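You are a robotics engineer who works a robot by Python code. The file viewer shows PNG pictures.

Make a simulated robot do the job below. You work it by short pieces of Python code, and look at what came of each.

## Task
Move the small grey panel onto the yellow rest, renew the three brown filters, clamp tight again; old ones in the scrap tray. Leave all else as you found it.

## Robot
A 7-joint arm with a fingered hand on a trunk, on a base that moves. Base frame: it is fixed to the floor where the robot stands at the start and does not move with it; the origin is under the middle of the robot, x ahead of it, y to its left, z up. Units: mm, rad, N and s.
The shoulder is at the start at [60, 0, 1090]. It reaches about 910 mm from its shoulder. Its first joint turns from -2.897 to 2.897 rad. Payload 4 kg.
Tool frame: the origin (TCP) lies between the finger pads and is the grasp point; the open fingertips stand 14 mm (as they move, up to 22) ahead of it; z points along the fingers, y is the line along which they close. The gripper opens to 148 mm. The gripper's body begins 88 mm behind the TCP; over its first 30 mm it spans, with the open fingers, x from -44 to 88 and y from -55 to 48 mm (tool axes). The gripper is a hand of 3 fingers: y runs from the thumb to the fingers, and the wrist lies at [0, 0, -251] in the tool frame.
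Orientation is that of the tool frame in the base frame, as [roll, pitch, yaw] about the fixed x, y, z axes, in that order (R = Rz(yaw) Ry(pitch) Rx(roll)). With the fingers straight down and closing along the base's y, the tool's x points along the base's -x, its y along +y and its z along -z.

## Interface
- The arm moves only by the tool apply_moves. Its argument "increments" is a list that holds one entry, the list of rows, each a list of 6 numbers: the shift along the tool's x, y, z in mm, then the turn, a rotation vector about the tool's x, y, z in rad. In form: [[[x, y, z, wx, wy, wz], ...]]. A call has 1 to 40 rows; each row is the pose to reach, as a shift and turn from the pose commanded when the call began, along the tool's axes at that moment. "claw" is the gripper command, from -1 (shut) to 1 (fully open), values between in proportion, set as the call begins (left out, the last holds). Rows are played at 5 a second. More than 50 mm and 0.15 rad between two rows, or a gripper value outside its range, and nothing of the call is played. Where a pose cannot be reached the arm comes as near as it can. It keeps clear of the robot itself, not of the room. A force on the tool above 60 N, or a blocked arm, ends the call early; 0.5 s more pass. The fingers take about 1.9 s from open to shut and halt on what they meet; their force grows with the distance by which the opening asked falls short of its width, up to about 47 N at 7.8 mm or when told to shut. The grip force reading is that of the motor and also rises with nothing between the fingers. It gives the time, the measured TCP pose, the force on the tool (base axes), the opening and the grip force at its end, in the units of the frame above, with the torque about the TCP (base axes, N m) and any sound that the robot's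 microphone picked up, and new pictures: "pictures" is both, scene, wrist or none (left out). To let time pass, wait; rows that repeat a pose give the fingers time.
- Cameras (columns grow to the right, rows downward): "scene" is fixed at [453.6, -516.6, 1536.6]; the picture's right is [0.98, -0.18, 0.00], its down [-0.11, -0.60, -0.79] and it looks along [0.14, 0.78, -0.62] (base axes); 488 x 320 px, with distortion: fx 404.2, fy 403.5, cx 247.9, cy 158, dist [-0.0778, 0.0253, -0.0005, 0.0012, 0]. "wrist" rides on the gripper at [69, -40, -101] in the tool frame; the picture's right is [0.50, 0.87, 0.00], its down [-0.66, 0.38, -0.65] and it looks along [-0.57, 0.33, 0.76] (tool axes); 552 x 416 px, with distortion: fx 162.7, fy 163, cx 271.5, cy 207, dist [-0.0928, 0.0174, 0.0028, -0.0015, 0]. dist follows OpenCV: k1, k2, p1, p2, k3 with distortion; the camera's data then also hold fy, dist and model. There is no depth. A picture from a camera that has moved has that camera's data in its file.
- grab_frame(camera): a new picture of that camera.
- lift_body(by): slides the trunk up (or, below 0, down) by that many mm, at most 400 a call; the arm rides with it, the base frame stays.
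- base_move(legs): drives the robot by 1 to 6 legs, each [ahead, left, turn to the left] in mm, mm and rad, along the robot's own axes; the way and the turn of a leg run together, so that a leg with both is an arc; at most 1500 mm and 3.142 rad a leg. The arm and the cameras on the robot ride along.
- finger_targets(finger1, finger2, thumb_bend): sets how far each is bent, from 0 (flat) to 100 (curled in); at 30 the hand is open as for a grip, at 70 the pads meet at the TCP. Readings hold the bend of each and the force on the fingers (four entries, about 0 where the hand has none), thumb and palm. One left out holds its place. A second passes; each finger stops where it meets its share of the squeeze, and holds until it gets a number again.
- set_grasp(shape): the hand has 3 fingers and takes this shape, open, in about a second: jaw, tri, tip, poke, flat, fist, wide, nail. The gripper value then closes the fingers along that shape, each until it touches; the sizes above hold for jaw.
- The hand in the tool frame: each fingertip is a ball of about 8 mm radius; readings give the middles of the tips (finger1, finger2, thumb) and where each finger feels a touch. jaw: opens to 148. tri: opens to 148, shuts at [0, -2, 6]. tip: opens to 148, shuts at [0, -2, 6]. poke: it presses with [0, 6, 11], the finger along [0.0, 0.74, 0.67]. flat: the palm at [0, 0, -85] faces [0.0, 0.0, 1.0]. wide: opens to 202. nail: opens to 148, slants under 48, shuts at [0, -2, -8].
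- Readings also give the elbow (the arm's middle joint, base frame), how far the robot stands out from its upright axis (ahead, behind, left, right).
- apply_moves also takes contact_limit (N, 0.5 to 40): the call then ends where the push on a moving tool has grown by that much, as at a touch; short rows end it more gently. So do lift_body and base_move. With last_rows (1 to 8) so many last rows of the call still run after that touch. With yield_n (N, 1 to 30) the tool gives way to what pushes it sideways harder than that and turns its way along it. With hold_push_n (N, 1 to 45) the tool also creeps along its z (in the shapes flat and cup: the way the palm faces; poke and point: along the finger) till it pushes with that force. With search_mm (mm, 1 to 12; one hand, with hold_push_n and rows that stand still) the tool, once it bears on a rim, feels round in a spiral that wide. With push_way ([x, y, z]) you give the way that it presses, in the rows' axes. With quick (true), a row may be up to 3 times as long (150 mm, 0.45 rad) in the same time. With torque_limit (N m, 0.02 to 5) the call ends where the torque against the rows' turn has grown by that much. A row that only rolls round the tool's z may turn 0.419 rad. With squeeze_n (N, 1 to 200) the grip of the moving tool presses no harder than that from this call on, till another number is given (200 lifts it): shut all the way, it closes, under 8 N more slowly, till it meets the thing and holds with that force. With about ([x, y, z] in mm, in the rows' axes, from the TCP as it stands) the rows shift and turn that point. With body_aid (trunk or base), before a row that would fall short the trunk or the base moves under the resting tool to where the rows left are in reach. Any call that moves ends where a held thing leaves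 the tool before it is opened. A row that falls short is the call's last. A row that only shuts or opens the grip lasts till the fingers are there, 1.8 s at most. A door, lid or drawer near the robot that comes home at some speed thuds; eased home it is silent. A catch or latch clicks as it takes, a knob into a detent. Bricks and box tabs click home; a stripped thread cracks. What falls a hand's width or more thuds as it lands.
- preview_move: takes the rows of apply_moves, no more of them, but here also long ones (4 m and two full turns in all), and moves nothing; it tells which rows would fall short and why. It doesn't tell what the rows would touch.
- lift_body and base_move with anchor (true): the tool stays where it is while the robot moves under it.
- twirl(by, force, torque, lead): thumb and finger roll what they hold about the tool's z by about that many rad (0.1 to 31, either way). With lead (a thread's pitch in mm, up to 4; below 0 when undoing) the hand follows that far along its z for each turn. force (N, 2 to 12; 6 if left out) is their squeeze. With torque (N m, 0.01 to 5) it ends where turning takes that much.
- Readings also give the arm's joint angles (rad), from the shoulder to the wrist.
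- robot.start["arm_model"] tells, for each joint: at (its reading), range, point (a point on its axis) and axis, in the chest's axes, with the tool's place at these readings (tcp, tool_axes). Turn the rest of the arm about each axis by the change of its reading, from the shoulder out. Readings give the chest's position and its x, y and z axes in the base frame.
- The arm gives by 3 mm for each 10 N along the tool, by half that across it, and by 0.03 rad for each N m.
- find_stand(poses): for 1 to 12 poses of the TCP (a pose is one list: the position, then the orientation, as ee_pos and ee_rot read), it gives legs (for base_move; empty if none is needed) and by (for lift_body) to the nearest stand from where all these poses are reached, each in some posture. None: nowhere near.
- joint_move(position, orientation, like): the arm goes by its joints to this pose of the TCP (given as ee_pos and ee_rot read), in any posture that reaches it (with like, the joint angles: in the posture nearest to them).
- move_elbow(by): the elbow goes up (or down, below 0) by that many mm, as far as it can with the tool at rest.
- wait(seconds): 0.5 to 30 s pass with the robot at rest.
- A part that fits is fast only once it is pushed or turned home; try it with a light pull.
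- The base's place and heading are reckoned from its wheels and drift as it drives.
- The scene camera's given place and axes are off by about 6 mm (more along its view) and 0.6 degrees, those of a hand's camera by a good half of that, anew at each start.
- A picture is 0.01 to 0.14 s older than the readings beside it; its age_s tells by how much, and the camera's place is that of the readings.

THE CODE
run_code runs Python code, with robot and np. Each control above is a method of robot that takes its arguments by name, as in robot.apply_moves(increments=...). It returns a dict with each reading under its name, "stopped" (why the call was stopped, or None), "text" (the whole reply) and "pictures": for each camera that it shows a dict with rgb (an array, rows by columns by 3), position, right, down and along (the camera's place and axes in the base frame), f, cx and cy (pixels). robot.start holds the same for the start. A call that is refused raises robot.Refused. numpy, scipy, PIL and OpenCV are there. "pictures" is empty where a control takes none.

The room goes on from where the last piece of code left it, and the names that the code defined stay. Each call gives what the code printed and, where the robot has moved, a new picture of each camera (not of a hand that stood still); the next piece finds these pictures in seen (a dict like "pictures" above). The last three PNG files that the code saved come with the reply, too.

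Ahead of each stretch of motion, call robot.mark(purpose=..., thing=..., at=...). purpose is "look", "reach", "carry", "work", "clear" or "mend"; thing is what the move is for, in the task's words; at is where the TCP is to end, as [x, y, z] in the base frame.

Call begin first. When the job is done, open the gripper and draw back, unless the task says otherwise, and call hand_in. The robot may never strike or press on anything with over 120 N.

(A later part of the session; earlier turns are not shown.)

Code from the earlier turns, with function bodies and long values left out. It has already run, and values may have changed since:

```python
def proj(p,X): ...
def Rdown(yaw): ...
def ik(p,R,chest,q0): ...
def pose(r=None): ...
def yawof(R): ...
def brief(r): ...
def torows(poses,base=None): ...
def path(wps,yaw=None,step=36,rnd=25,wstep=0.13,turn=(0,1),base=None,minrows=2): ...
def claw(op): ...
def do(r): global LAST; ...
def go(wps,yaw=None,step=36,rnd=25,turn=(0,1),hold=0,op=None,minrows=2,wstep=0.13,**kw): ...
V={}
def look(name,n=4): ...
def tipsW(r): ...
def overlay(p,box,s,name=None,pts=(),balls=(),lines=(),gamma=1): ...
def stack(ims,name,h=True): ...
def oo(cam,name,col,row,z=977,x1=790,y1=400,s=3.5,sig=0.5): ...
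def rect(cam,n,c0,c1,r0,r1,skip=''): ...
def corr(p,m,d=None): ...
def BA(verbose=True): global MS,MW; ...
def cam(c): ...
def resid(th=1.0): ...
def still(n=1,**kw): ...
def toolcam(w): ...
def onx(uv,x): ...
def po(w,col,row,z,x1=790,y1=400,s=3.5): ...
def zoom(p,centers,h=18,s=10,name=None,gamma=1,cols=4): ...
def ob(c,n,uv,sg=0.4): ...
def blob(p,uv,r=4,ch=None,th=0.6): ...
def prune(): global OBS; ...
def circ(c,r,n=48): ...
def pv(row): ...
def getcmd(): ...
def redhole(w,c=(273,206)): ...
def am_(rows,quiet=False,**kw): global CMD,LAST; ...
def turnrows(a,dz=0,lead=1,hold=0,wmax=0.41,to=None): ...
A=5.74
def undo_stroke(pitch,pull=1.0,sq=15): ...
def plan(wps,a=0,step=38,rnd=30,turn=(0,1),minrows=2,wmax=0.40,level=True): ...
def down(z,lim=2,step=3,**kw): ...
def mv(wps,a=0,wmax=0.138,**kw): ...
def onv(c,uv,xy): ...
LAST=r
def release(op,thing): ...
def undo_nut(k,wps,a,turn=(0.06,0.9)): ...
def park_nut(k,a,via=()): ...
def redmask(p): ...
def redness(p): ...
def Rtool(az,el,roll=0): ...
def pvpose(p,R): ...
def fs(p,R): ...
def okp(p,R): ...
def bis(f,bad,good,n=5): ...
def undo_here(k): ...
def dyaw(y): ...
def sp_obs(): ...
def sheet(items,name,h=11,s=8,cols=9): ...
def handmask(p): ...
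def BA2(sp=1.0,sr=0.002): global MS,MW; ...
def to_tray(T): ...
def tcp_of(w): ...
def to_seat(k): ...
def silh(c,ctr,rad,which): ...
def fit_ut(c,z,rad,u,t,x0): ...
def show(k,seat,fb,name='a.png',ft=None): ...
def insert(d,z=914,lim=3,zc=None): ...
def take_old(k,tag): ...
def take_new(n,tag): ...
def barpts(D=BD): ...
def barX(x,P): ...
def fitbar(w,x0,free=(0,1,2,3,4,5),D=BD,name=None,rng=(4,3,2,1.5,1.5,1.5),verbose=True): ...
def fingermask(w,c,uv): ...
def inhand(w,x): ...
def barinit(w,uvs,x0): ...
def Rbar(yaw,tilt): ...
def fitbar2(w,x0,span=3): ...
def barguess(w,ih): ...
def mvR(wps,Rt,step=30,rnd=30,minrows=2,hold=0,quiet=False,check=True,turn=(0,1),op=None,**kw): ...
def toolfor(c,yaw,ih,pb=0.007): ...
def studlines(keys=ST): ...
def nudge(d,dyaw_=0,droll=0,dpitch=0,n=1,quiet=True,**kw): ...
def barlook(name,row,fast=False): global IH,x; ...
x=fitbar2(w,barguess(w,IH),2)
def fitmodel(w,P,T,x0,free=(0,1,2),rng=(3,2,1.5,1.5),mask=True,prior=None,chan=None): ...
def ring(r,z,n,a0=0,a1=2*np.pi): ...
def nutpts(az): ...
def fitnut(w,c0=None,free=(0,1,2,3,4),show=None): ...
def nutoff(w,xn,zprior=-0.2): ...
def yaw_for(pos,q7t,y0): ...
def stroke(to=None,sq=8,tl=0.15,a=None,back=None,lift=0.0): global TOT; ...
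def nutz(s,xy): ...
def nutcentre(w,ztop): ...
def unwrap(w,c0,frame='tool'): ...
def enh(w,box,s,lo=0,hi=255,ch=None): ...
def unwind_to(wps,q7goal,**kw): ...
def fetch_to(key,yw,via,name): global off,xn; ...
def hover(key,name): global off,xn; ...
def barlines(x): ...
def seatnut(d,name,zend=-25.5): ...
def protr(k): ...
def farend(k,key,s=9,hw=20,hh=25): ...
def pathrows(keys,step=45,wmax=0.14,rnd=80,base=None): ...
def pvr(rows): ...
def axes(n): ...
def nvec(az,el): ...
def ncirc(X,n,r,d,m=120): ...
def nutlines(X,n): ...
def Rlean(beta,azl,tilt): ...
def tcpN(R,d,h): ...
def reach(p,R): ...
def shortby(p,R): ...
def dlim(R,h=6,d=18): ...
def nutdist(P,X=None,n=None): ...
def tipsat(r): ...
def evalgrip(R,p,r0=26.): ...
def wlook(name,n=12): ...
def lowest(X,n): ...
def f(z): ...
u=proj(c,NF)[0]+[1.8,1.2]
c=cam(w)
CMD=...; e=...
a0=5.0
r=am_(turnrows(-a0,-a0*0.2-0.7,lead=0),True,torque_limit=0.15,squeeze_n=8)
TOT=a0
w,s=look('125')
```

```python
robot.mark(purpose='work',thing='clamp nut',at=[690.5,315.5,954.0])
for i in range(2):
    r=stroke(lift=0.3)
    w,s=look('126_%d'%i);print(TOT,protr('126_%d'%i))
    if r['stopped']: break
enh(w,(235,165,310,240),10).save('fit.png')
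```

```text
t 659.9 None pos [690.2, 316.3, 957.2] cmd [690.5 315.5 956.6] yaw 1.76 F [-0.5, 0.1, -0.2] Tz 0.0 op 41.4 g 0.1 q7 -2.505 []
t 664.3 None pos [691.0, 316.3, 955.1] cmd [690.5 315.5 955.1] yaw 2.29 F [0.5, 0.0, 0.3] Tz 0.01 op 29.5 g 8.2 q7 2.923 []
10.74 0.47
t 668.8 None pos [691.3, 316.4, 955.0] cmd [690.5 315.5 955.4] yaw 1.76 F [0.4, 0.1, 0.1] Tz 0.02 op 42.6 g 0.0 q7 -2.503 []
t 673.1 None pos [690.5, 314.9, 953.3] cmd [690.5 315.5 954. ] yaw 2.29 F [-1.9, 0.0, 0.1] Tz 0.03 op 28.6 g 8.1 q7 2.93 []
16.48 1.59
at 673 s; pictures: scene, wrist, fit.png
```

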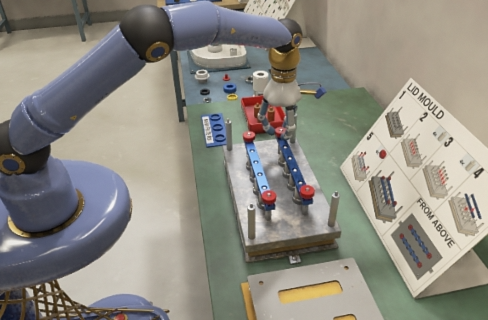

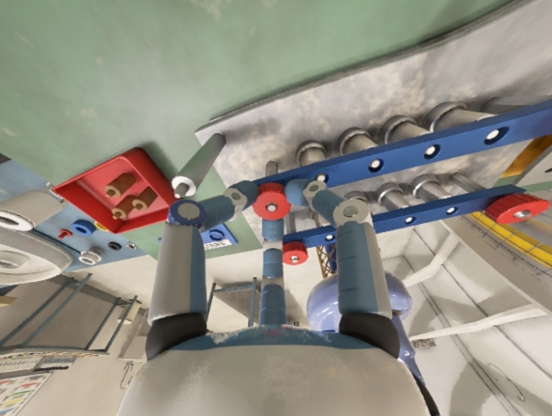

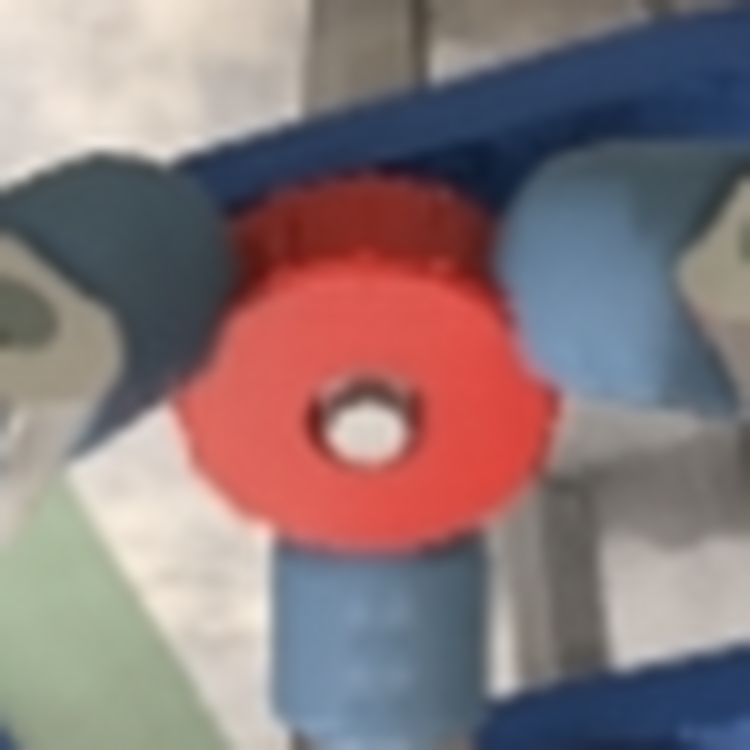

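```python
r=stroke(lift=0.9)
w,s=look('127');print(TOT,protr('127'))
enh(w,(235,165,310,240),10).save('fit.png')
```

```text
t 677.4 None pos [690.7, 315.5, 954.4] cmd [690.5 315.5 954.9] yaw 1.76 F [0.1, -0.1, 0.6] Tz 0.01 op 41.0 g 0.1 q7 -2.499 []
t 681.5 None pos [690.3, 314.9, 953.2] cmd [690.5 315.5 953.4] yaw 2.29 F [-0.7, -1.6, 1.2] Tz 0.07 op 29.4 g 8.0 q7 2.92 []
22.22 2.94
at 682 s; pictures: scene, wrist, fit.png
```

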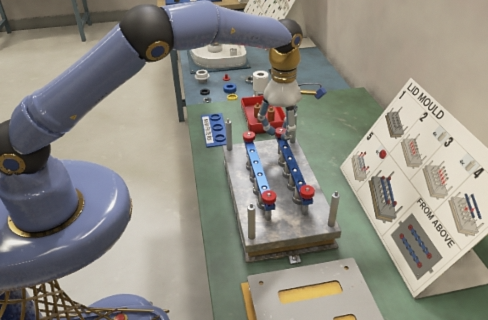

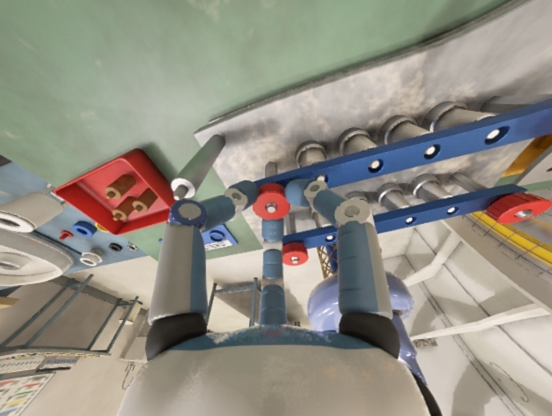

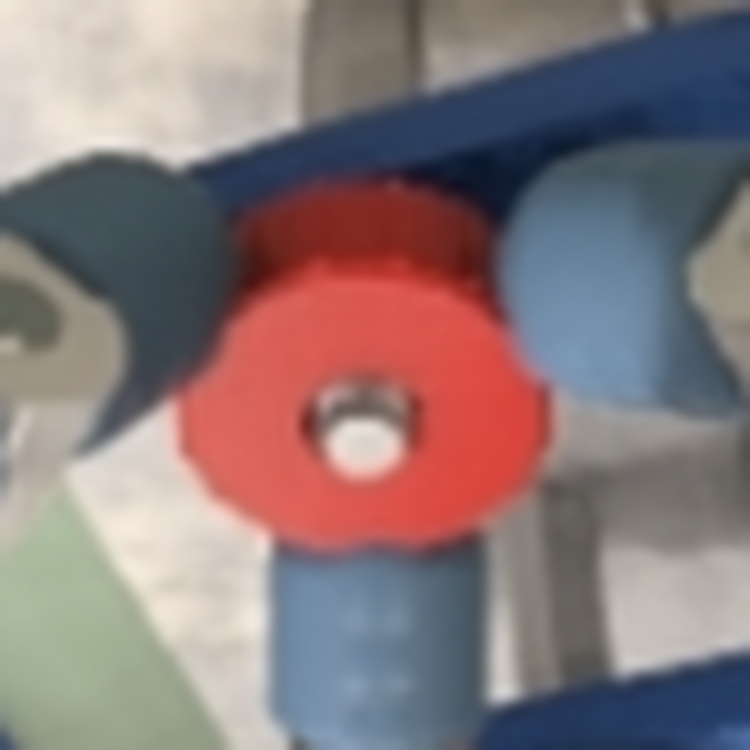

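```python
robot.mark(purpose='work',thing='clamp nut',at=[690.5,315.5,953.0])
am_(turnrows(A,0.6,lead=1),True,claw=claw(42))
y0=yawof(CMD[1]);q0=LAST['joint angles'][6]
r=am_(turnrows(-A,-1.1,lead=3,wmax=0.18),True,claw=claw(20),squeeze_n=24,torque_limit=0.15)
d=(y0-yawof(CMD[1]))%(2*np.pi);TOT+=d;print('turned',d,TOT)
print(r['text'])
w,s=look('128');print(protr('128'))
stack([enh(w,(235,165,310,240),7),farend('128','B1')],'fit.png')
```

```text
t 685.8 None pos [690.5, 316.1, 954.8] cmd [690.5 315.5 954. ] yaw 1.76 F [-0.4, 0.3, -0.4] Tz -0.03 op 41.2 g 0.0 q7 -2.505 []
t 693.4 stopped in row 32: the torque grew by the amount asked; the commanded pose is now the measured one pos [693.1, 315.9, 951.6] cmd [691.3 315.5 952.3] yaw 3.03 F [0.8, 0.6, -0.3] Tz 0.15 op 26.7 g 23.8 q7 2.255 []
turned 5.0119000400554725 27.23190004005547
t: 693.4
ee_pos: [693.1, 315.9, 951.6]
ee_rot: [3.14, -0.002, -0.112]
contact_force: [0.8, 0.6, -0.3]
wrist_torque: [0.01, -0.02, 0.15]
opening: 26.7
grip_force: 23.8
shape: jaw
bend: [64.0, 64.0, 63.0]
finger forces: [23.5, 25.6, 0.0, 0.1, 20.1, 0.0]
fingertips: [[17.8, 8.3, 4.7], [-15.4, 11.5, 5.4], [0.8, -18.9, 5.1]]
touch: [[12.9, 6.4, 4.8], [-11.9, 9.1, 4.7], [-1.4, -14.6, 4.7]]
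joint angles: [0.093, 0.906, 0.691, 1.169, -0.559, 1.248, 2.255]
elbow: [413.4, 161.1, 1278.1]
joints allow a turn about the tool's z of: [1.396, -5.411]
trunk travel left (down, up): [-525.0, 65.0]
robot x, y, heading: [75.0, 165.0, -0.007]
stands out: [718.0, 323.0, 339.0, 303.0]
chest position: [71.7, 164.2, 1091.0]
chest axes: [[1.0, -0.0015, -0.0002], [0.0015, 1.0, -0.0001], [0.0002, 0.0001, 1.0]]
stops so far: 1
stopped in row 32: the torque grew by the amount asked; the commanded pose is now the measured one
5.04
at 693 s; pictures: scene, wrist, fit.png
```

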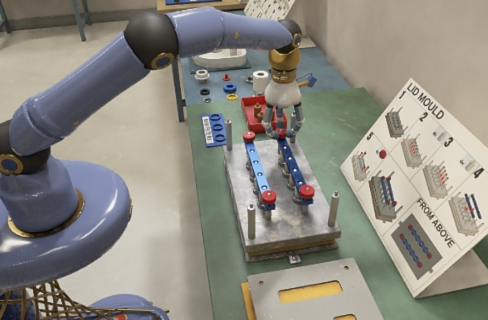

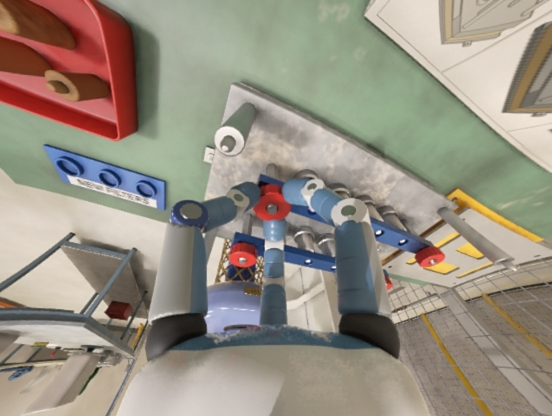

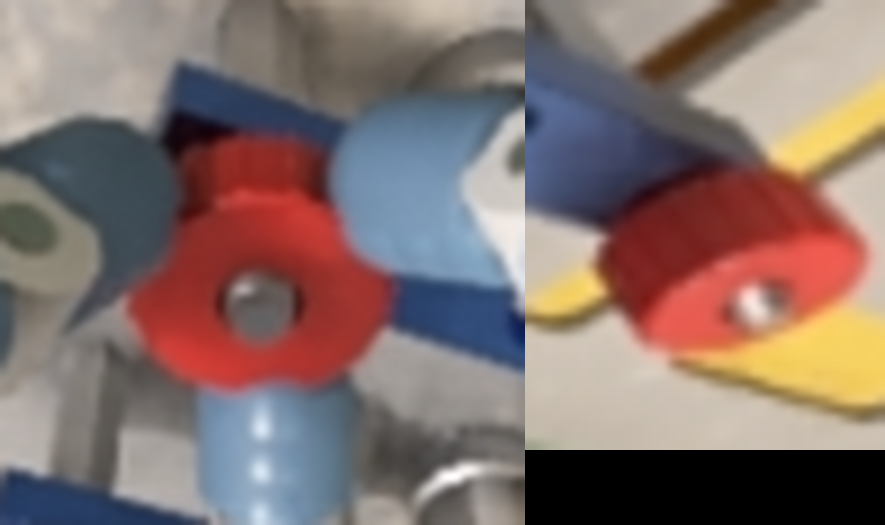

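```python
y0=yawof(CMD[1])
r=am_(turnrows(-1.0,-0.15,lead=0,wmax=0.1),True,torque_limit=0.22)
d=(y0-yawof(CMD[1]))%(2*np.pi);TOT+=d;print('turned',d,TOT)
print(r['text'])
w,s=look('129');print(protr('129'))
stack([enh(w,(235,165,310,240),7),farend('129','B1')],'fit.png')
```

```text
t 696.0 stopped in row 5: the torque grew by the amount asked; the commanded pose is now the measured one pos [692.6, 314.0, 951.9] cmd [692.1 315.1 952.3] yaw 2.61 F [2.1, -0.2, -0.1] Tz 0.33 op 27.2 g 23.6 q7 2.628 []
turned 0.4271430657507431 27.659043105806216
t: 696.0
ee_pos: [692.6, 314.0, 951.9]
ee_rot: [3.141, -0.001, -0.532]
contact_force: [2.1, -0.2, -0.1]
wrist_torque: [-0.02, 0.03, 0.33]
opening: 27.2
grip_force: 23.6
shape: jaw
bend: [65.0, 64.0, 63.0]
finger forces: [23.2, 26.1, 0.1, 0.1, 19.6, 0.0]
fingertips: [[17.4, 9.0, 5.3], [-16.4, 11.0, 4.7], [0.5, -19.4, 4.9]]
touch: [[10.9, 8.5, 4.7], [-12.5, 8.0, 4.8], [-0.2, -14.4, 4.3]]
joint angles: [0.042, 0.878, 0.585, 1.166, -0.471, 1.227, 2.628]
elbow: [410.1, 171.6, 1282.2]
joints allow a turn about the tool's z of: [0.873, -5.934]
trunk travel left (down, up): [-525.0, 65.0]
robot x, y, heading: [75.0, 165.1, -0.007]
stands out: [730.0, 323.0, 339.0, 303.0]
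chest position: [72.0, 164.2, 1091.0]
chest axes: [[1.0, -0.0013, -0.0006], [0.0013, 1.0, 0.0], [0.0006, 0.0, 1.0]]
stops so far: 1
stopped in row 5: the torque grew by the amount asked; the commanded pose is now the measured one
3.68
at 696 s; pictures: scene, wrist, fit.png
```

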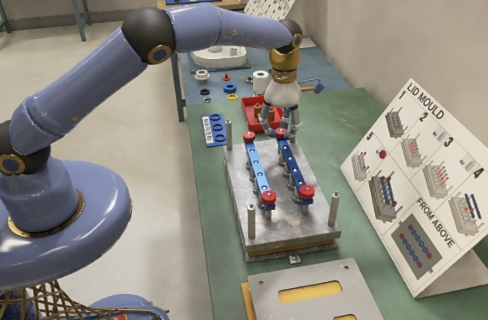

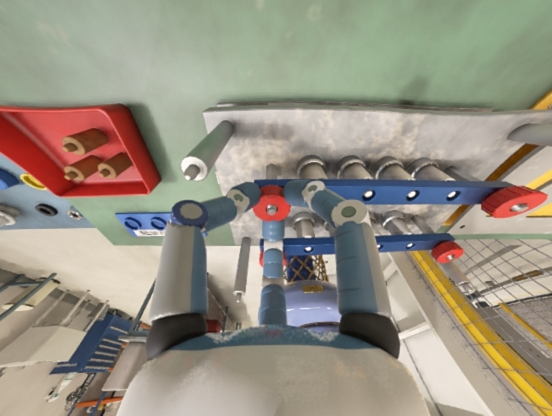

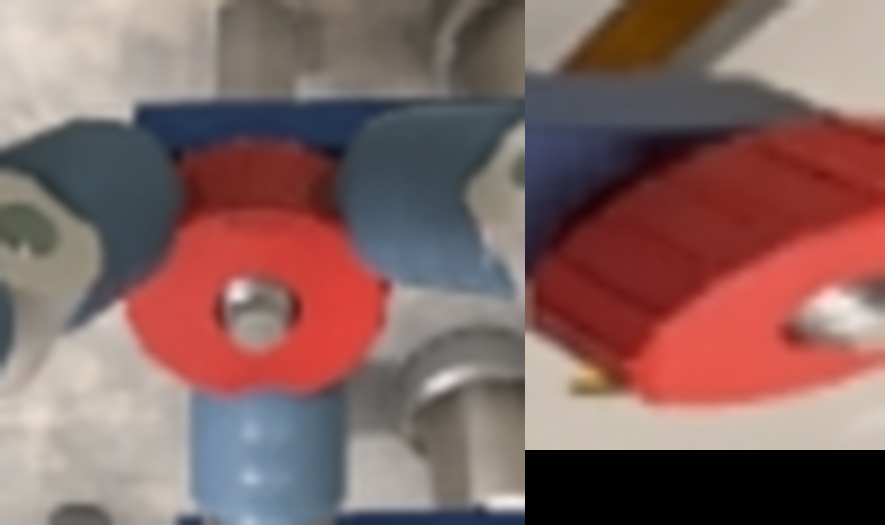

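```python
r=am_(turnrows(-0.2,-0.03,lead=0,wmax=0.07,hold=2),True,torque_limit=0.16)
print(r['text'])
w,s=look('130');print(protr('130'))
```

```text
t 697.4 None pos [689.7, 314.2, 953.0] cmd [692.1 315.1 952.3] yaw 2.40 F [-6.4, -0.8, 0.3] Tz 0.09 op 24.3 g 24.1 q7 2.813 ['mean force: [-4.67, -0.81, 0.24]']
t: 697.4
ee_pos: [689.7, 314.2, 953.0]
ee_rot: [3.137, 0.002, -0.739]
contact_force: [-6.4, -0.8, 0.3]
mean force: [-4.67, -0.81, 0.24]
wrist_torque: [-0.04, 0.04, 0.09]
opening: 24.3
grip_force: 24.1
shape: jaw
bend: [76.0, 65.0, 62.0]
finger forces: [20.0, 23.4, 0.1, 0.0, 25.1, 0.0]
fingertips: [[-7.9, 13.9, -5.3], [-16.9, 7.7, 4.8], [0.3, -20.5, 5.0]]
touch: [[-6.6, 11.9, 1.5], [-12.1, 6.2, 3.9], [-0.3, -15.5, 5.1]]
joint angles: [0.017, 0.864, 0.534, 1.168, -0.426, 1.223, 2.813]
elbow: [409.0, 176.5, 1282.2]
joints allow a turn about the tool's z of: [0.698, -6.109]
trunk travel left (down, up): [-525.0, 65.0]
robot x, y, heading: [74.9, 165.1, -0.007]
stands out: [725.0, 323.0, 339.0, 303.0]
chest position: [72.1, 163.5, 1090.2]
chest axes: [[1.0, -0.0013, 0.0005], [0.0013, 1.0, 0.0], [-0.0005, 0.0, 1.0]]
stops so far: 1
3.44
at 697 s; pictures: scene, wrist
```

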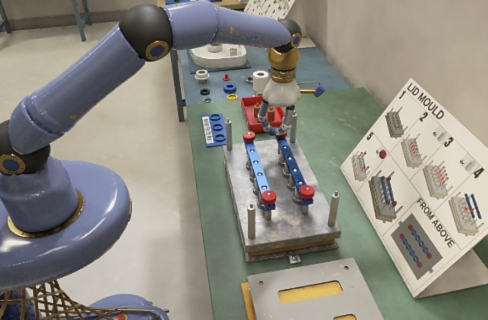

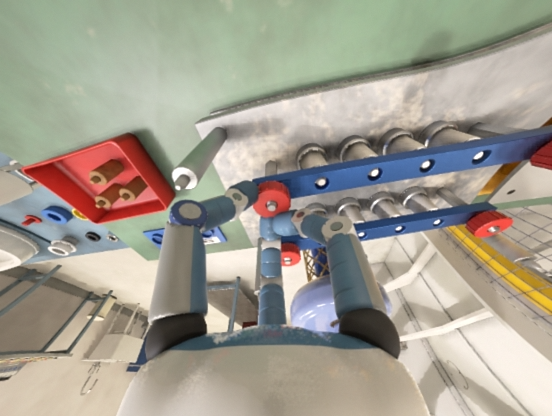

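```python
for k,(w,s) in V.items():
    r=w.get('r')
    if r and abs(r['wrist_torque'][2])>0.1: print(k,r['t'],r['ee_pos'],r['wrist_torque'],r['grip_force'],r['opening'],r['stopped'])
for k in ['125','126_0','126_1','127','128','129','130']:
    w=V[k][0];p,R=tcp_of(w);print(k,p.round(1),w['r']['ee_pos'],nutcentre(w,953.3).round(1),round(yawof(R),2))
stack([enh(V['129'][0],(225,160,330,255),7),enh(V['130'][0],(225,160,330,255),7)],'fit.png')
```

```text
83 446.2 [692.8, 85.8, 949.6] [0.04, -0.01, 0.25] 18.3 27.3 stopped in row 22: the torque grew by the amount asked; the commanded pose is now the measured one
84_0 447.5 [692.4, 86.1, 949.5] [0.07, 0.03, 0.36] 23.8 28.0 None
84_1 448.8 [692.9, 84.8, 950.0] [0.04, 0.01, 0.43] 24.3 28.1 None
98 563.8 [608.9, 317.8, 952.2] [-0.05, -0.02, 0.21] 21.6 29.2 stopped in row 7: the torque grew by the amount asked; the commanded pose is now the measured one
99 566.0 [609.7, 313.1, 951.9] [0.05, 0.02, 0.41] 23.7 28.8 stopped in row 5: the torque grew by the amount asked; the commanded pose is now the measured one
101 578.5 [607.4, 88.9, 950.0] [0.02, -0.09, 0.23] 23.8 30.0 stopped in row 18: the torque grew by the amount asked; the commanded pose is now the measured one
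102 580.4 [605.3, 85.9, 951.8] [0.02, -0.12, 0.32] 24.2 30.4 stopped in row 6: the torque grew by the amount asked; the commanded pose is now the measured one
128 693.4 [693.1, 315.9, 951.6] [0.01, -0.02, 0.15] 23.8 26.7 stopped in row 32: the torque grew by the amount asked; the commanded pose is now the measured one
129 696.0 [692.6, 314.0, 951.9] [-0.02, 0.03, 0.33] 23.6 27.2 stopped in row 5: the torque grew by the amount asked; the commanded pose is now the measured one
125 [691.3 317.3 957.3] [691.4, 315.0, 957.0] [687.3 317.7 953.3] 2.29
126_0 [690.3 315.7 955. ] [691.0, 316.3, 955.1] [689.7 316.3 953.3] 2.29
126_1 [689.3 316.4 952.9] [690.5, 314.9, 953.3] [690.3 316.5 953.3] 2.29
127 [690.  314.3 954.8] [690.3, 314.9, 953.2] [689.  315.2 953.3] 2.29
128 [690.3 315.5 952.7] [693.1, 315.9, 951.6] [690.5 315.5 953.3] 3.03
129 [691.9 315.3 953.3] [692.6, 314.0, 951.9] [689.7 315.6 953.3] 2.61
130 [688.5 315.9 954. ] [689.7, 314.2, 953.0] [690.2 315.8 953.3] 2.4
at 697 s; pictures: fit.png
```

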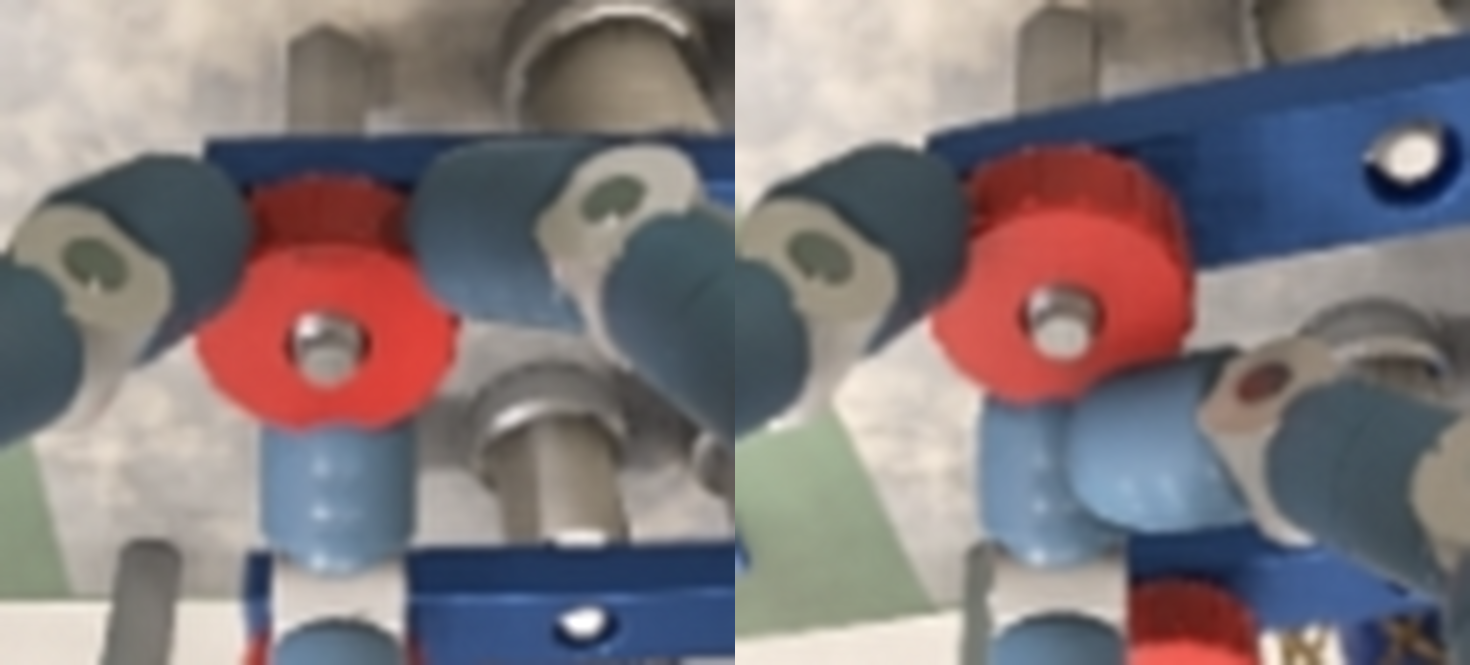

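```python
robot.mark(purpose='mend',thing='clamp nut',at=[690.3,315.6,952.2])
am_(turnrows(1.2,0.0,lead=2,to=(690.3,315.6)),True,claw=claw(42))
y0=yawof(CMD[1])
r=am_(turnrows(-1.2,-0.15,lead=3,wmax=0.08),True,claw=claw(20),squeeze_n=24,torque_limit=0.37)
d=(y0-yawof(CMD[1]))%(2*np.pi);print('turned',d)
print(r['text'])
w,s=look('131');print(protr('131'))
enh(w,(225,160,330,255),7).save('fit.png')
```

```text
t 700.5 None pos [689.6, 315.1, 952.1] cmd [690.3 315.6 952.3] yaw -2.68 F [0.3, 1.1, 0.5] Tz 0.03 op 41.4 g 0.0 q7 1.723 []
t 704.1 stopped in row 11: the torque grew by the amount asked; the commanded pose is now the measured one pos [693.0, 315.5, 951.0] cmd [691.3 316.6 951.1] yaw 3.04 F [1.3, 1.0, -0.4] Tz 0.45 op 25.3 g 24.1 q7 2.218 []
turned 0.5705801305208338
t: 704.1
ee_pos: [693.0, 315.5, 951.0]
ee_rot: [-3.14, 0.001, -0.103]
contact_force: [1.3, 1.0, -0.4]
wrist_torque: [0.0, 0.03, 0.45]
opening: 25.3
grip_force: 24.1
shape: jaw
bend: [65.0, 64.0, 63.0]
finger forces: [24.6, 26.6, 0.0, 0.0, 22.0, 0.1]
fingertips: [[18.1, 3.8, 5.3], [-14.4, 14.9, 4.8], [-0.4, -17.6, 4.9]]
touch: [[13.9, 4.0, 4.7], [-11.1, 12.1, 5.7], [0.4, -12.7, 5.2]]
joint angles: [0.063, 0.894, 0.63, 1.162, -0.506, 1.236, 2.218]
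elbow: [412.9, 165.8, 1278.2]
joints allow a turn about the tool's z of: [1.396, -5.411]
trunk travel left (down, up): [-525.0, 65.0]
robot x, y, heading: [75.1, 165.0, -0.007]
stands out: [719.0, 323.0, 339.0, 303.0]
chest position: [71.7, 165.4, 1090.7]
chest axes: [[1.0, -0.0015, -0.0004], [0.0015, 1.0, -0.0002], [0.0004, 0.0002, 1.0]]
stops so far: 1
stopped in row 11: the torque grew by the amount asked; the commanded pose is now the measured one
4.8
at 704 s; pictures: scene, wrist, fit.png
```

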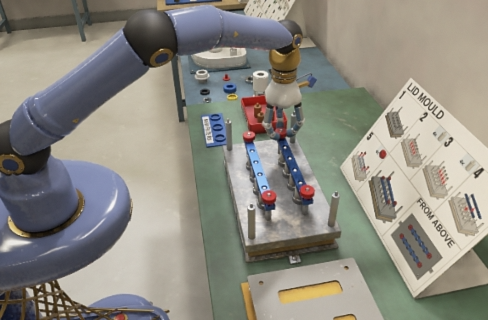

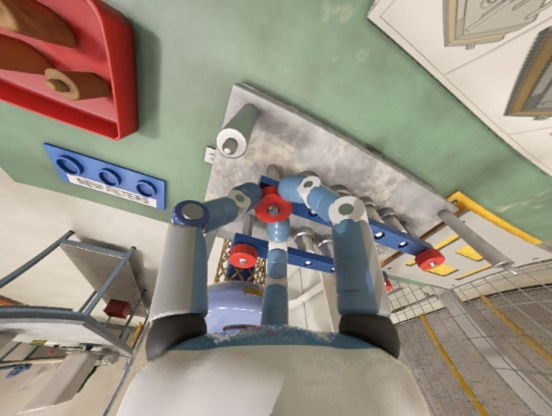

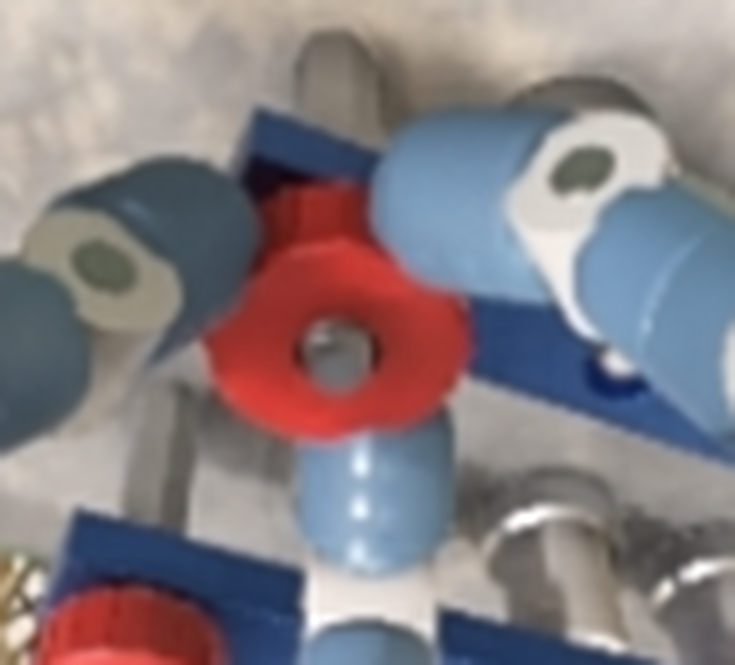

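```python
p0=CMD[0].copy();pt=np.array([690.2,89.0,970.0])
from scipy.interpolate import PchipInterpolator
N=16
key=np.array([p0,p0+[0,0,14],p0+[-0.3,-8,29],[690.6,260,986],[690.4,150,986],[690.2,100,982],pt])
tk=np.array([0,2,4,7,11,13.6,16.])
P=PchipInterpolator(tk,key)(np.arange(1,N+1))
a=4.7
ang=a*np.clip((np.arange(1,N+1)-1)/(N-2),0,1)
rows=[[0]*6]*2+[list(CMD[1].T@(P[i]-p0))+[0,0,-ang[i]] for i in range(N)]
print(np.round(P,1),np.diff(ang).max())
t=robot.preview_move(increments=[[[float(x) for x in r_] for r_ in rows]]);print(t['text'])
```

```text
[[691.3 316.6 958. ]
 [691.3 316.6 965.1]
 [691.2 314.1 973.6]
 [691.  308.6 980.1]
 [690.9 297.7 983.1]
 [690.7 280.2 985.2]
 [690.6 260.  986. ]
 [690.5 235.7 986. ]
 [690.5 206.1 986. ]
 [690.5 176.  986. ]
 [690.4 150.  986. ]
 [690.3 126.8 985.2]
 [690.2 107.  983.4]
 [690.2  97.1 980.8]
 [690.2  91.4 976.2]
 [690.2  89.  970. ]] 0.3357142857142863
every row is in reach
fingertips at the last pose, as now bent (base frame): [[684.0, 72.0, 965.0], [677.0, 105.0, 965.0], [708.0, 87.0, 965.0]]
at 704 s; pictures: scene, wrist
```

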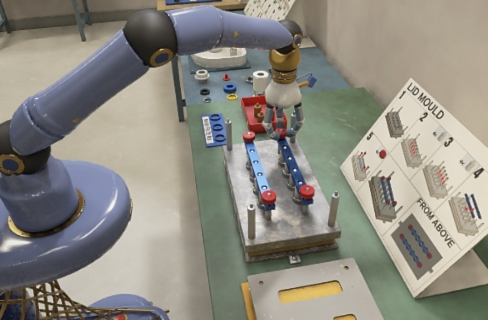

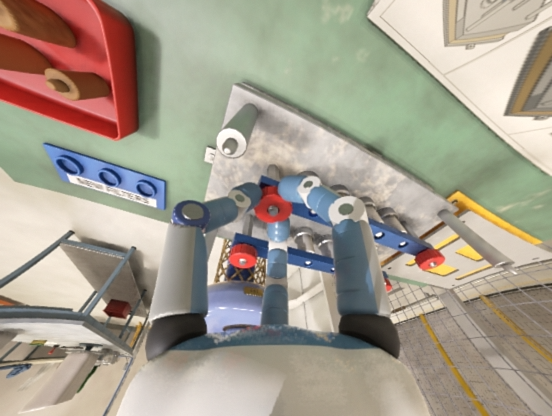

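```python
robot.mark(purpose='reach',thing='clamp nut',at=[690.2,89.0,952.5])
r=am_(rows,True,claw=claw(43))
print([l for l in r['text'].split('\n') if 'joints allow' in l])
w,s=look('132');p,R=tcp_of(w);c=cam(w)
P_,T_=ring(14.7,0,90)
x,ok,e=fitmodel(w,P_,T_,np.r_[690.2,89.0,953.8,0,0,0],(0,1),rng=(4,3,2,1.5))
print(p.round(1),x[:3].round(1),e, nutcentre(w,953.8).round(1))
u=proj(c,x[:3])[0].round().astype(int)
overlay(c,(u[0]-45,u[1]-40,u[0]+45,u[1]+40),9,lines=[circ(x[:3],14.7),circ((x[0],x[1],957),4)]).save('fit.png')
```

```text
Traceback (most recent call last):
  File "code189", line 2, in <module>
    r=am_(rows,True,claw=claw(43))
  File "code31", line 6, in am_
    r=robot.apply_moves(increments=[[[float(x) for x in row] for row in rows]],**kw);LAST=r
Refused: row 4 steps farther than a row can; nothing moved
at 704 s; pictures: scene, wrist
```

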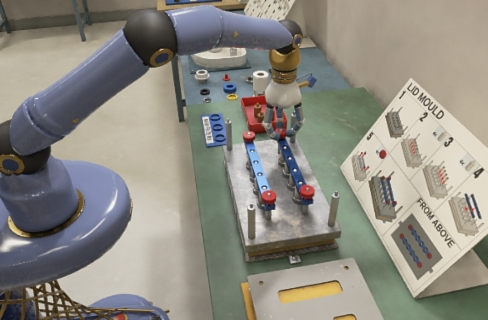

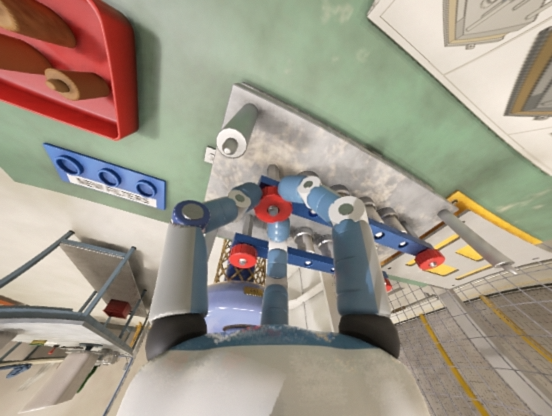

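```python
N=33
P=PchipInterpolator(tk,key)(np.linspace(0,16,N+1)[1:])
ang=4.7*np.arange(1,N+1)/N
rows=[[0]*6]*2+[list(CMD[1].T@(P[i]-p0))+[0,0,-ang[i]] for i in range(N)]
robot.mark(purpose='reach',thing='clamp nut',at=[690.2,89.0,952.5])
r=am_(rows,True,claw=claw(43))
print([l for l in r['text'].split('\n') if 'joints allow' in l])
w,s=look('132');p,R=tcp_of(w);c=cam(w)
P_,T_=ring(14.7,0,90)
x,ok,e=fitmodel(w,P_,T_,np.r_[690.2,89.0,953.8,0,0,0],(0,1),rng=(4,3,2,1.5))
print(p.round(1),x[:3].round(1), nutcentre(w,953.8).round(1))
u=proj(c,x[:3])[0].round().astype(int)
overlay(c,(u[0]-45,u[1]-40,u[0]+45,u[1]+40),9,lines=[circ(x[:3],14.7),circ((x[0],x[1],957),4)]).save('fit.png')
```

```text
t 712.5 None pos [690.9, 88.0, 969.3] cmd [690.2  89.  970. ] yaw 1.44 F [0.3, 0.6, 0.3] Tz 0.0 op 43.8 g 0.0 q7 -2.567 []
["joints allow a turn about the tool's z of: [6.283, -0.349]"]
[689.4  88.9 969.5] [691.   88.3 953.8] [691.   88.3 953.8]
at 712 s; pictures: scene, wrist, fit.png
```

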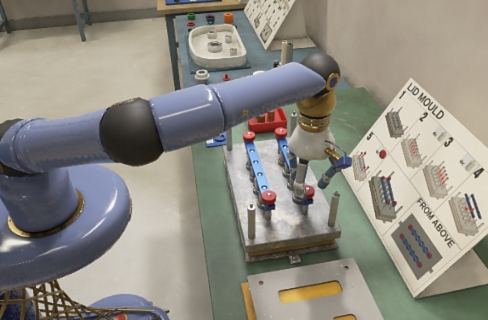

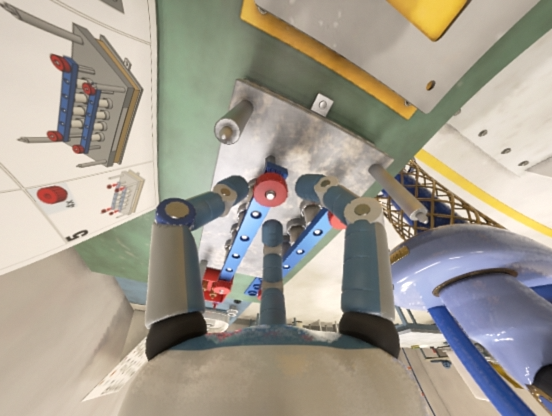

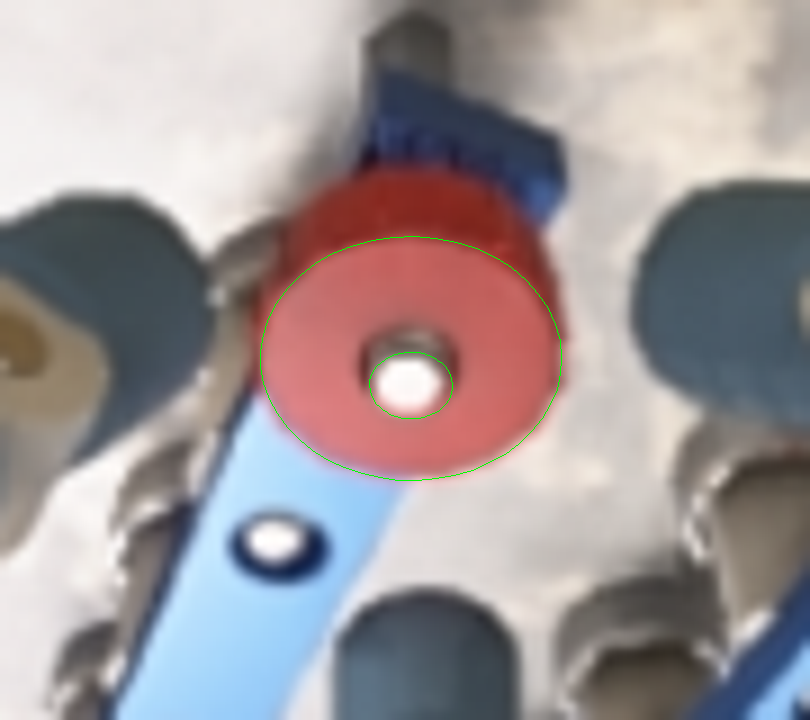

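```python
d=np.array([691.2,88.4,953.0])-CMD[0]
r=nudge(d,n=3)
robot.mark(purpose='work',thing='clamp nut',at=[691.2,88.4,952.0])
y0=yawof(CMD[1])
r=am_(turnrows(-5.7,-1.1,lead=3,wmax=0.16),True,claw=claw(20),squeeze_n=24,torque_limit=0.28)
d=(y0-yawof(CMD[1]))%(2*np.pi);print('turned',d)
print(r['text'])
w,s=look('133');print(protr('133'),tcp_of(w)[0].round(1),nutcentre(w,953.3).round(1))
stack([enh(w,(225,160,330,255),7),farend('133','B2')],'fit.png')
```

```text
t 713.4 None pos [691.8, 89.0, 951.1] cmd [691.2  88.4 953. ] yaw 1.44 F [-0.2, -0.6, -0.8] Tz -0.02 op 43.8 g 0.0 q7 -2.553 []
t 718.2 stopped in row 14: the torque grew by the amount asked; the commanded pose is now the measured one pos [688.4, 87.6, 950.7] cmd [690.3  88.  950.7] yaw -0.07 F [-4.3, -1.1, 0.6] Tz 0.26 op 28.6 g 24.6 q7 -1.101 []
turned 1.515611876114341
t: 718.2
ee_pos: [688.4, 87.6, 950.7]
ee_rot: [3.138, 0.002, 3.075]
contact_force: [-4.3, -1.1, 0.6]
wrist_torque: [0.01, -0.06, 0.26]
opening: 28.6
grip_force: 24.6
shape: jaw
bend: [65.0, 63.0, 62.0]
finger forces: [19.7, 24.9, 0.1, 0.1, 19.8, 0.0]
fingertips: [[14.7, 9.0, 3.6], [-18.2, 10.4, 5.1], [0.1, -18.4, 3.2]]
touch: [[11.1, 8.0, 4.1], [-14.1, 6.8, 5.2], [-0.8, -14.6, 4.8]]
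joint angles: [0.724, 1.082, 1.199, 1.276, -0.984, 1.398, -1.101]
elbow: [382.6, -10.1, 1237.0]
joints allow a turn about the tool's z of: [5.061, -1.92]
trunk travel left (down, up): [-525.0, 65.0]
robot x, y, heading: [75.1, 165.1, -0.007]
stands out: [678.0, 323.0, 339.0, 303.0]
chest position: [72.0, 164.5, 1089.9]
chest axes: [[1.0, -0.0014, 0.0002], [0.0014, 1.0, 0.0001], [-0.0002, -0.0001, 1.0]]
stops so far: 1
stopped in row 14: the torque grew by the amount asked; the commanded pose is now the measured one
3.44 [689.5  89.  951.5] [692.1  89.1 953.3]
at 718 s; pictures: scene, wrist, fit.png
```

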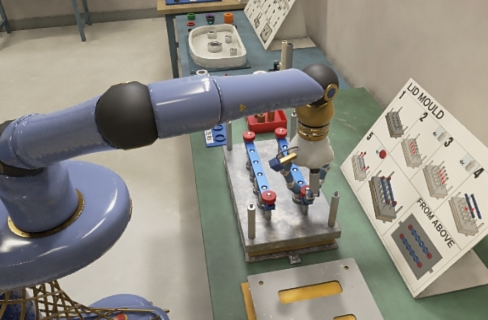

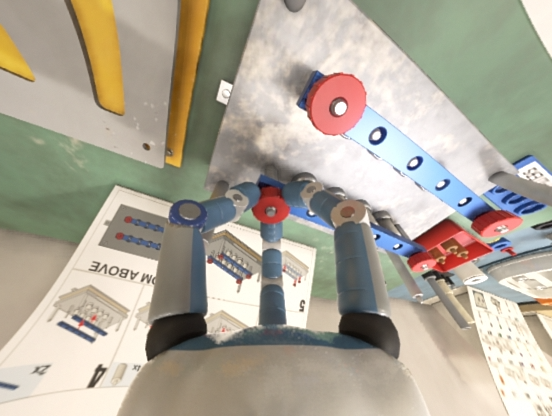

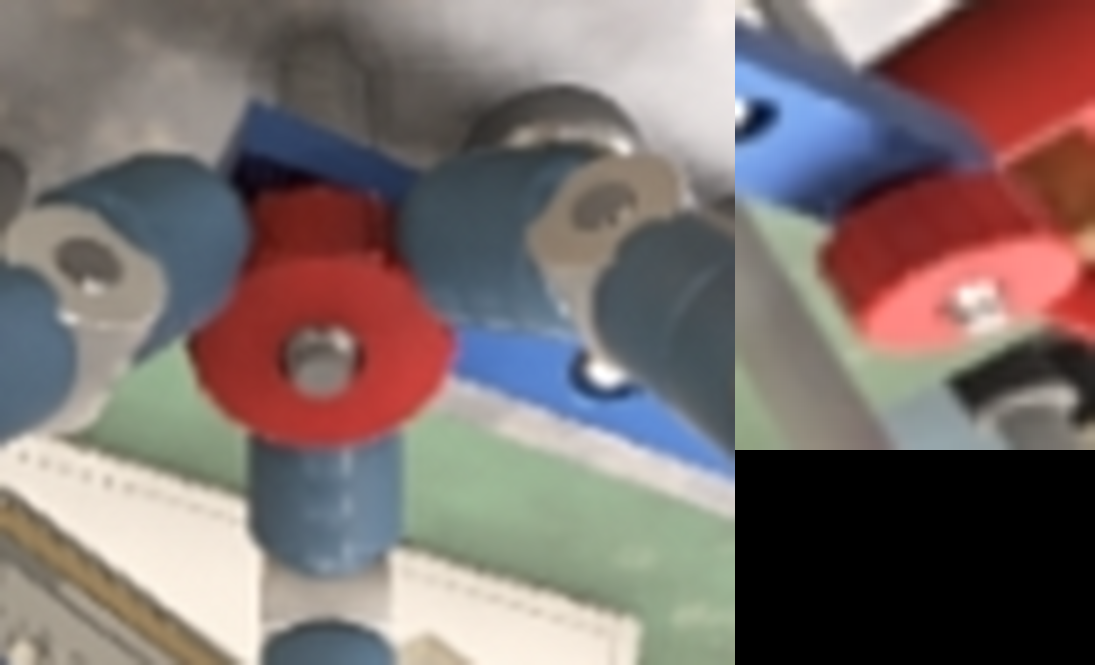

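```python
y0=yawof(CMD[1])
r=am_(turnrows(-1.2,-0.15,lead=0,wmax=0.07),True,torque_limit=0.17)
d=(y0-yawof(CMD[1]))%(2*np.pi);print('turned',d)
print(r['text'])
w,s=look('134');print(protr('134'),tcp_of(w)[0].round(1),nutcentre(w,953.3).round(1))
stack([enh(w,(225,160,330,255),7),farend('134','B2')],'fit.png')
```

```text
t 721.8 stopped in row 11: the torque grew by the amount asked; the commanded pose is now the measured one pos [689.7, 88.8, 949.7] cmd [690.2  88.5 950.2] yaw -0.73 F [-2.3, -1.5, -0.5] Tz 0.39 op 28.2 g 24.3 q7 -0.471 []
turned 0.6755513558521158
t: 721.8
ee_pos: [689.7, 88.8, 949.7]
ee_rot: [3.135, 0.0, 2.408]
contact_force: [-2.3, -1.5, -0.5]
wrist_torque: [-0.02, -0.02, 0.39]
opening: 28.2
grip_force: 24.3
shape: jaw
bend: [65.0, 64.0, 62.0]
finger forces: [20.0, 25.5, 0.1, 0.1, 18.1, 0.1]
fingertips: [[15.9, 7.7, 5.4], [-18.2, 10.4, 5.1], [0.1, -18.4, 3.2]]
touch: [[10.4, 7.2, 5.5], [-13.4, 8.5, 5.2], [-0.3, -14.2, 4.4]]
joint angles: [0.693, 1.021, 1.094, 1.276, -0.887, 1.34, -0.471]
elbow: [380.8, 0.4, 1248.8]
joints allow a turn about the tool's z of: [4.363, -2.618]
trunk travel left (down, up): [-525.0, 65.0]
robot x, y, heading: [75.1, 165.0, -0.007]
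stands out: [681.0, 323.0, 339.0, 303.0]
chest position: [72.1, 164.6, 1089.4]
chest axes: [[1.0, -0.0016, 0.0001], [0.0016, 1.0, 0.0], [-0.0001, 0.0, 1.0]]
stops so far: 1
stopped in row 11: the torque grew by the amount asked; the commanded pose is now the measured one
4.67 [690.6  89.1 952. ] [692.7  87.7 953.3]
at 722 s; pictures: scene, wrist, fit.png
```

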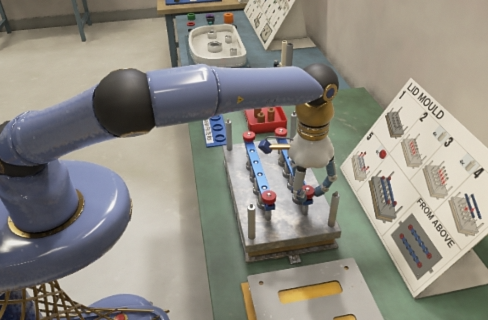

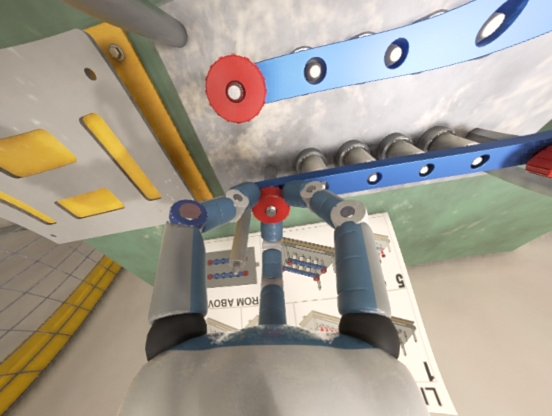

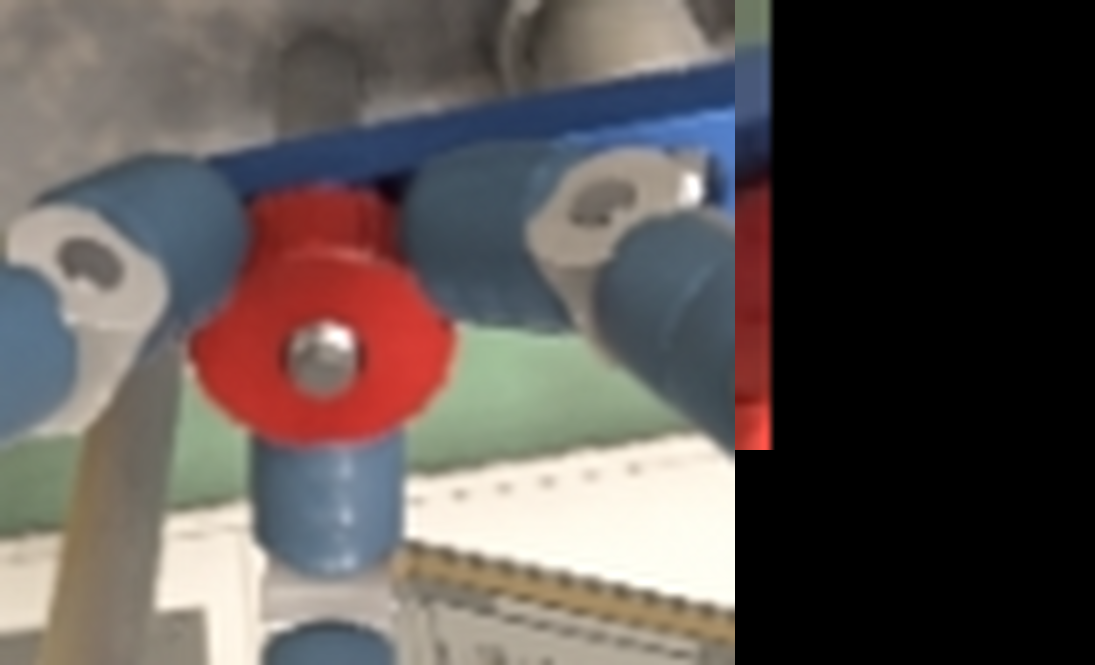

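```python
p0=CMD[0].copy();R0=Rdown(yawof(CMD[1]))
end=np.array([590.,110.,1100.])
robot.mark(purpose='clear',thing='clamp nut',at=list(end))
rows=[[0]*6]*2+torows([(p0+[0,0,dz],R0) for dz in (8,24,46,66)],CMD)
rows2_chk=torows([(end,R0)],CMD);print(pvr(rows+rows2_chk))
r=am_(rows,True,claw=claw(43))
look('135')
rows=pathrows([(CMD[0]+[-5,0,45],R0),(end,R0)],step=28,rnd=40)
r=am_(rows,True,claw=1.0)
w,s=look('136')
print(r['text'])
```

```text
every row is in reach
fingertips at the last pose, as now bent (base frame): [[584.0, 127.0, 1095.0], [610.0, 105.0, 1095.0], [577.0, 96.0, 1096.0]]
t 724.3 None pos [690.7, 89.8, 1016.3] cmd [ 690.2   88.5 1016.2] yaw -0.74 F [-0.5, -0.3, -0.5] Tz 0.0 op 42.8 g 0.0 q7 -0.515 []
t 726.3 None pos [591.3, 110.1, 1101.8] cmd [ 590.  110. 1100.] yaw -0.74 F [-0.3, -0.8, -0.3] Tz -0.02 op 147.3 g 0.1 q7 -0.445 []
t: 726.3
ee_pos: [591.3, 110.1, 1101.8]
ee_rot: [3.134, 0.001, 2.397]
contact_force: [-0.3, -0.8, -0.3]
wrist_torque: [-0.02, -0.01, -0.02]
opening: 147.3
grip_force: 0.1
shape: jaw
bend: [30.0, 30.0, 30.0]
finger forces: [0.0, 0.0, 0.0, 0.0, 0.0, 0.0]
fingertips: [[71.2, 40.5, 6.4], [-71.5, 41.0, 5.9], [0.5, -81.8, 5.5]]
joint angles: [0.974, 0.658, 1.347, 1.51, -0.639, 1.478, -0.445]
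elbow: [279.9, 10.2, 1351.1]
joints allow a turn about the tool's z of: [3.84, -2.793]
trunk travel left (down, up): [-525.0, 65.0]
robot x, y, heading: [75.1, 165.1, -0.007]
stands out: [610.0, 323.0, 339.0, 303.0]
chest position: [71.1, 163.4, 1089.9]
chest axes: [[1.0, -0.0014, 0.0], [0.0014, 1.0, 0.0], [0.0, 0.0, 1.0]]
stops so far: 1
at 726 s; pictures: scene, wrist
```

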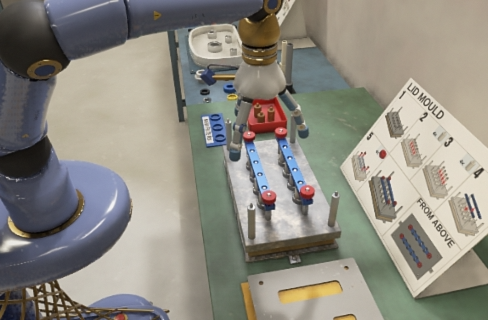

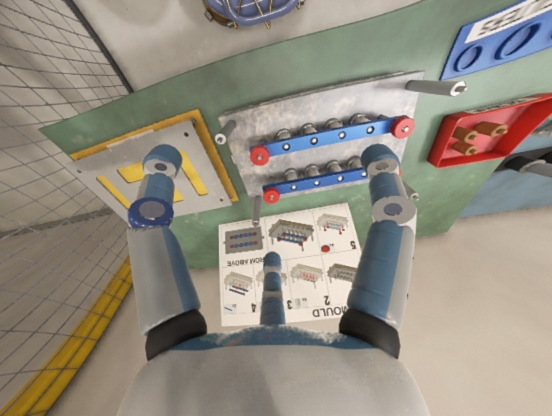

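```python
from PIL import Image
w,s=V['136']
s0=robot.start['pictures']['scene']['rgb']
def up(a,box,k): return Image.fromarray(np.clip(a,0,255).astype(np.uint8)).crop(box).resize(((box[2]-box[0])*k,(box[3]-box[1])*k),Image.BICUBIC)
box=(170,10,400,320)
a,b=up(s0,box,4),up(s['rgb'],box,4)
im=Image.new('RGB',(a.width*2,a.height));im.paste(a,(0,0));im.paste(b,(a.width,0));im.save('cmp.png')
up(w['rgb'],(60,10,552,270),4).save('w136.png')
w5=V['135'][0];up(w5['rgb'],(120,60,552,300),4).save('w135.png')
```

```text
at 726 s; pictures: cmp.png, w136.png, w135.png
```

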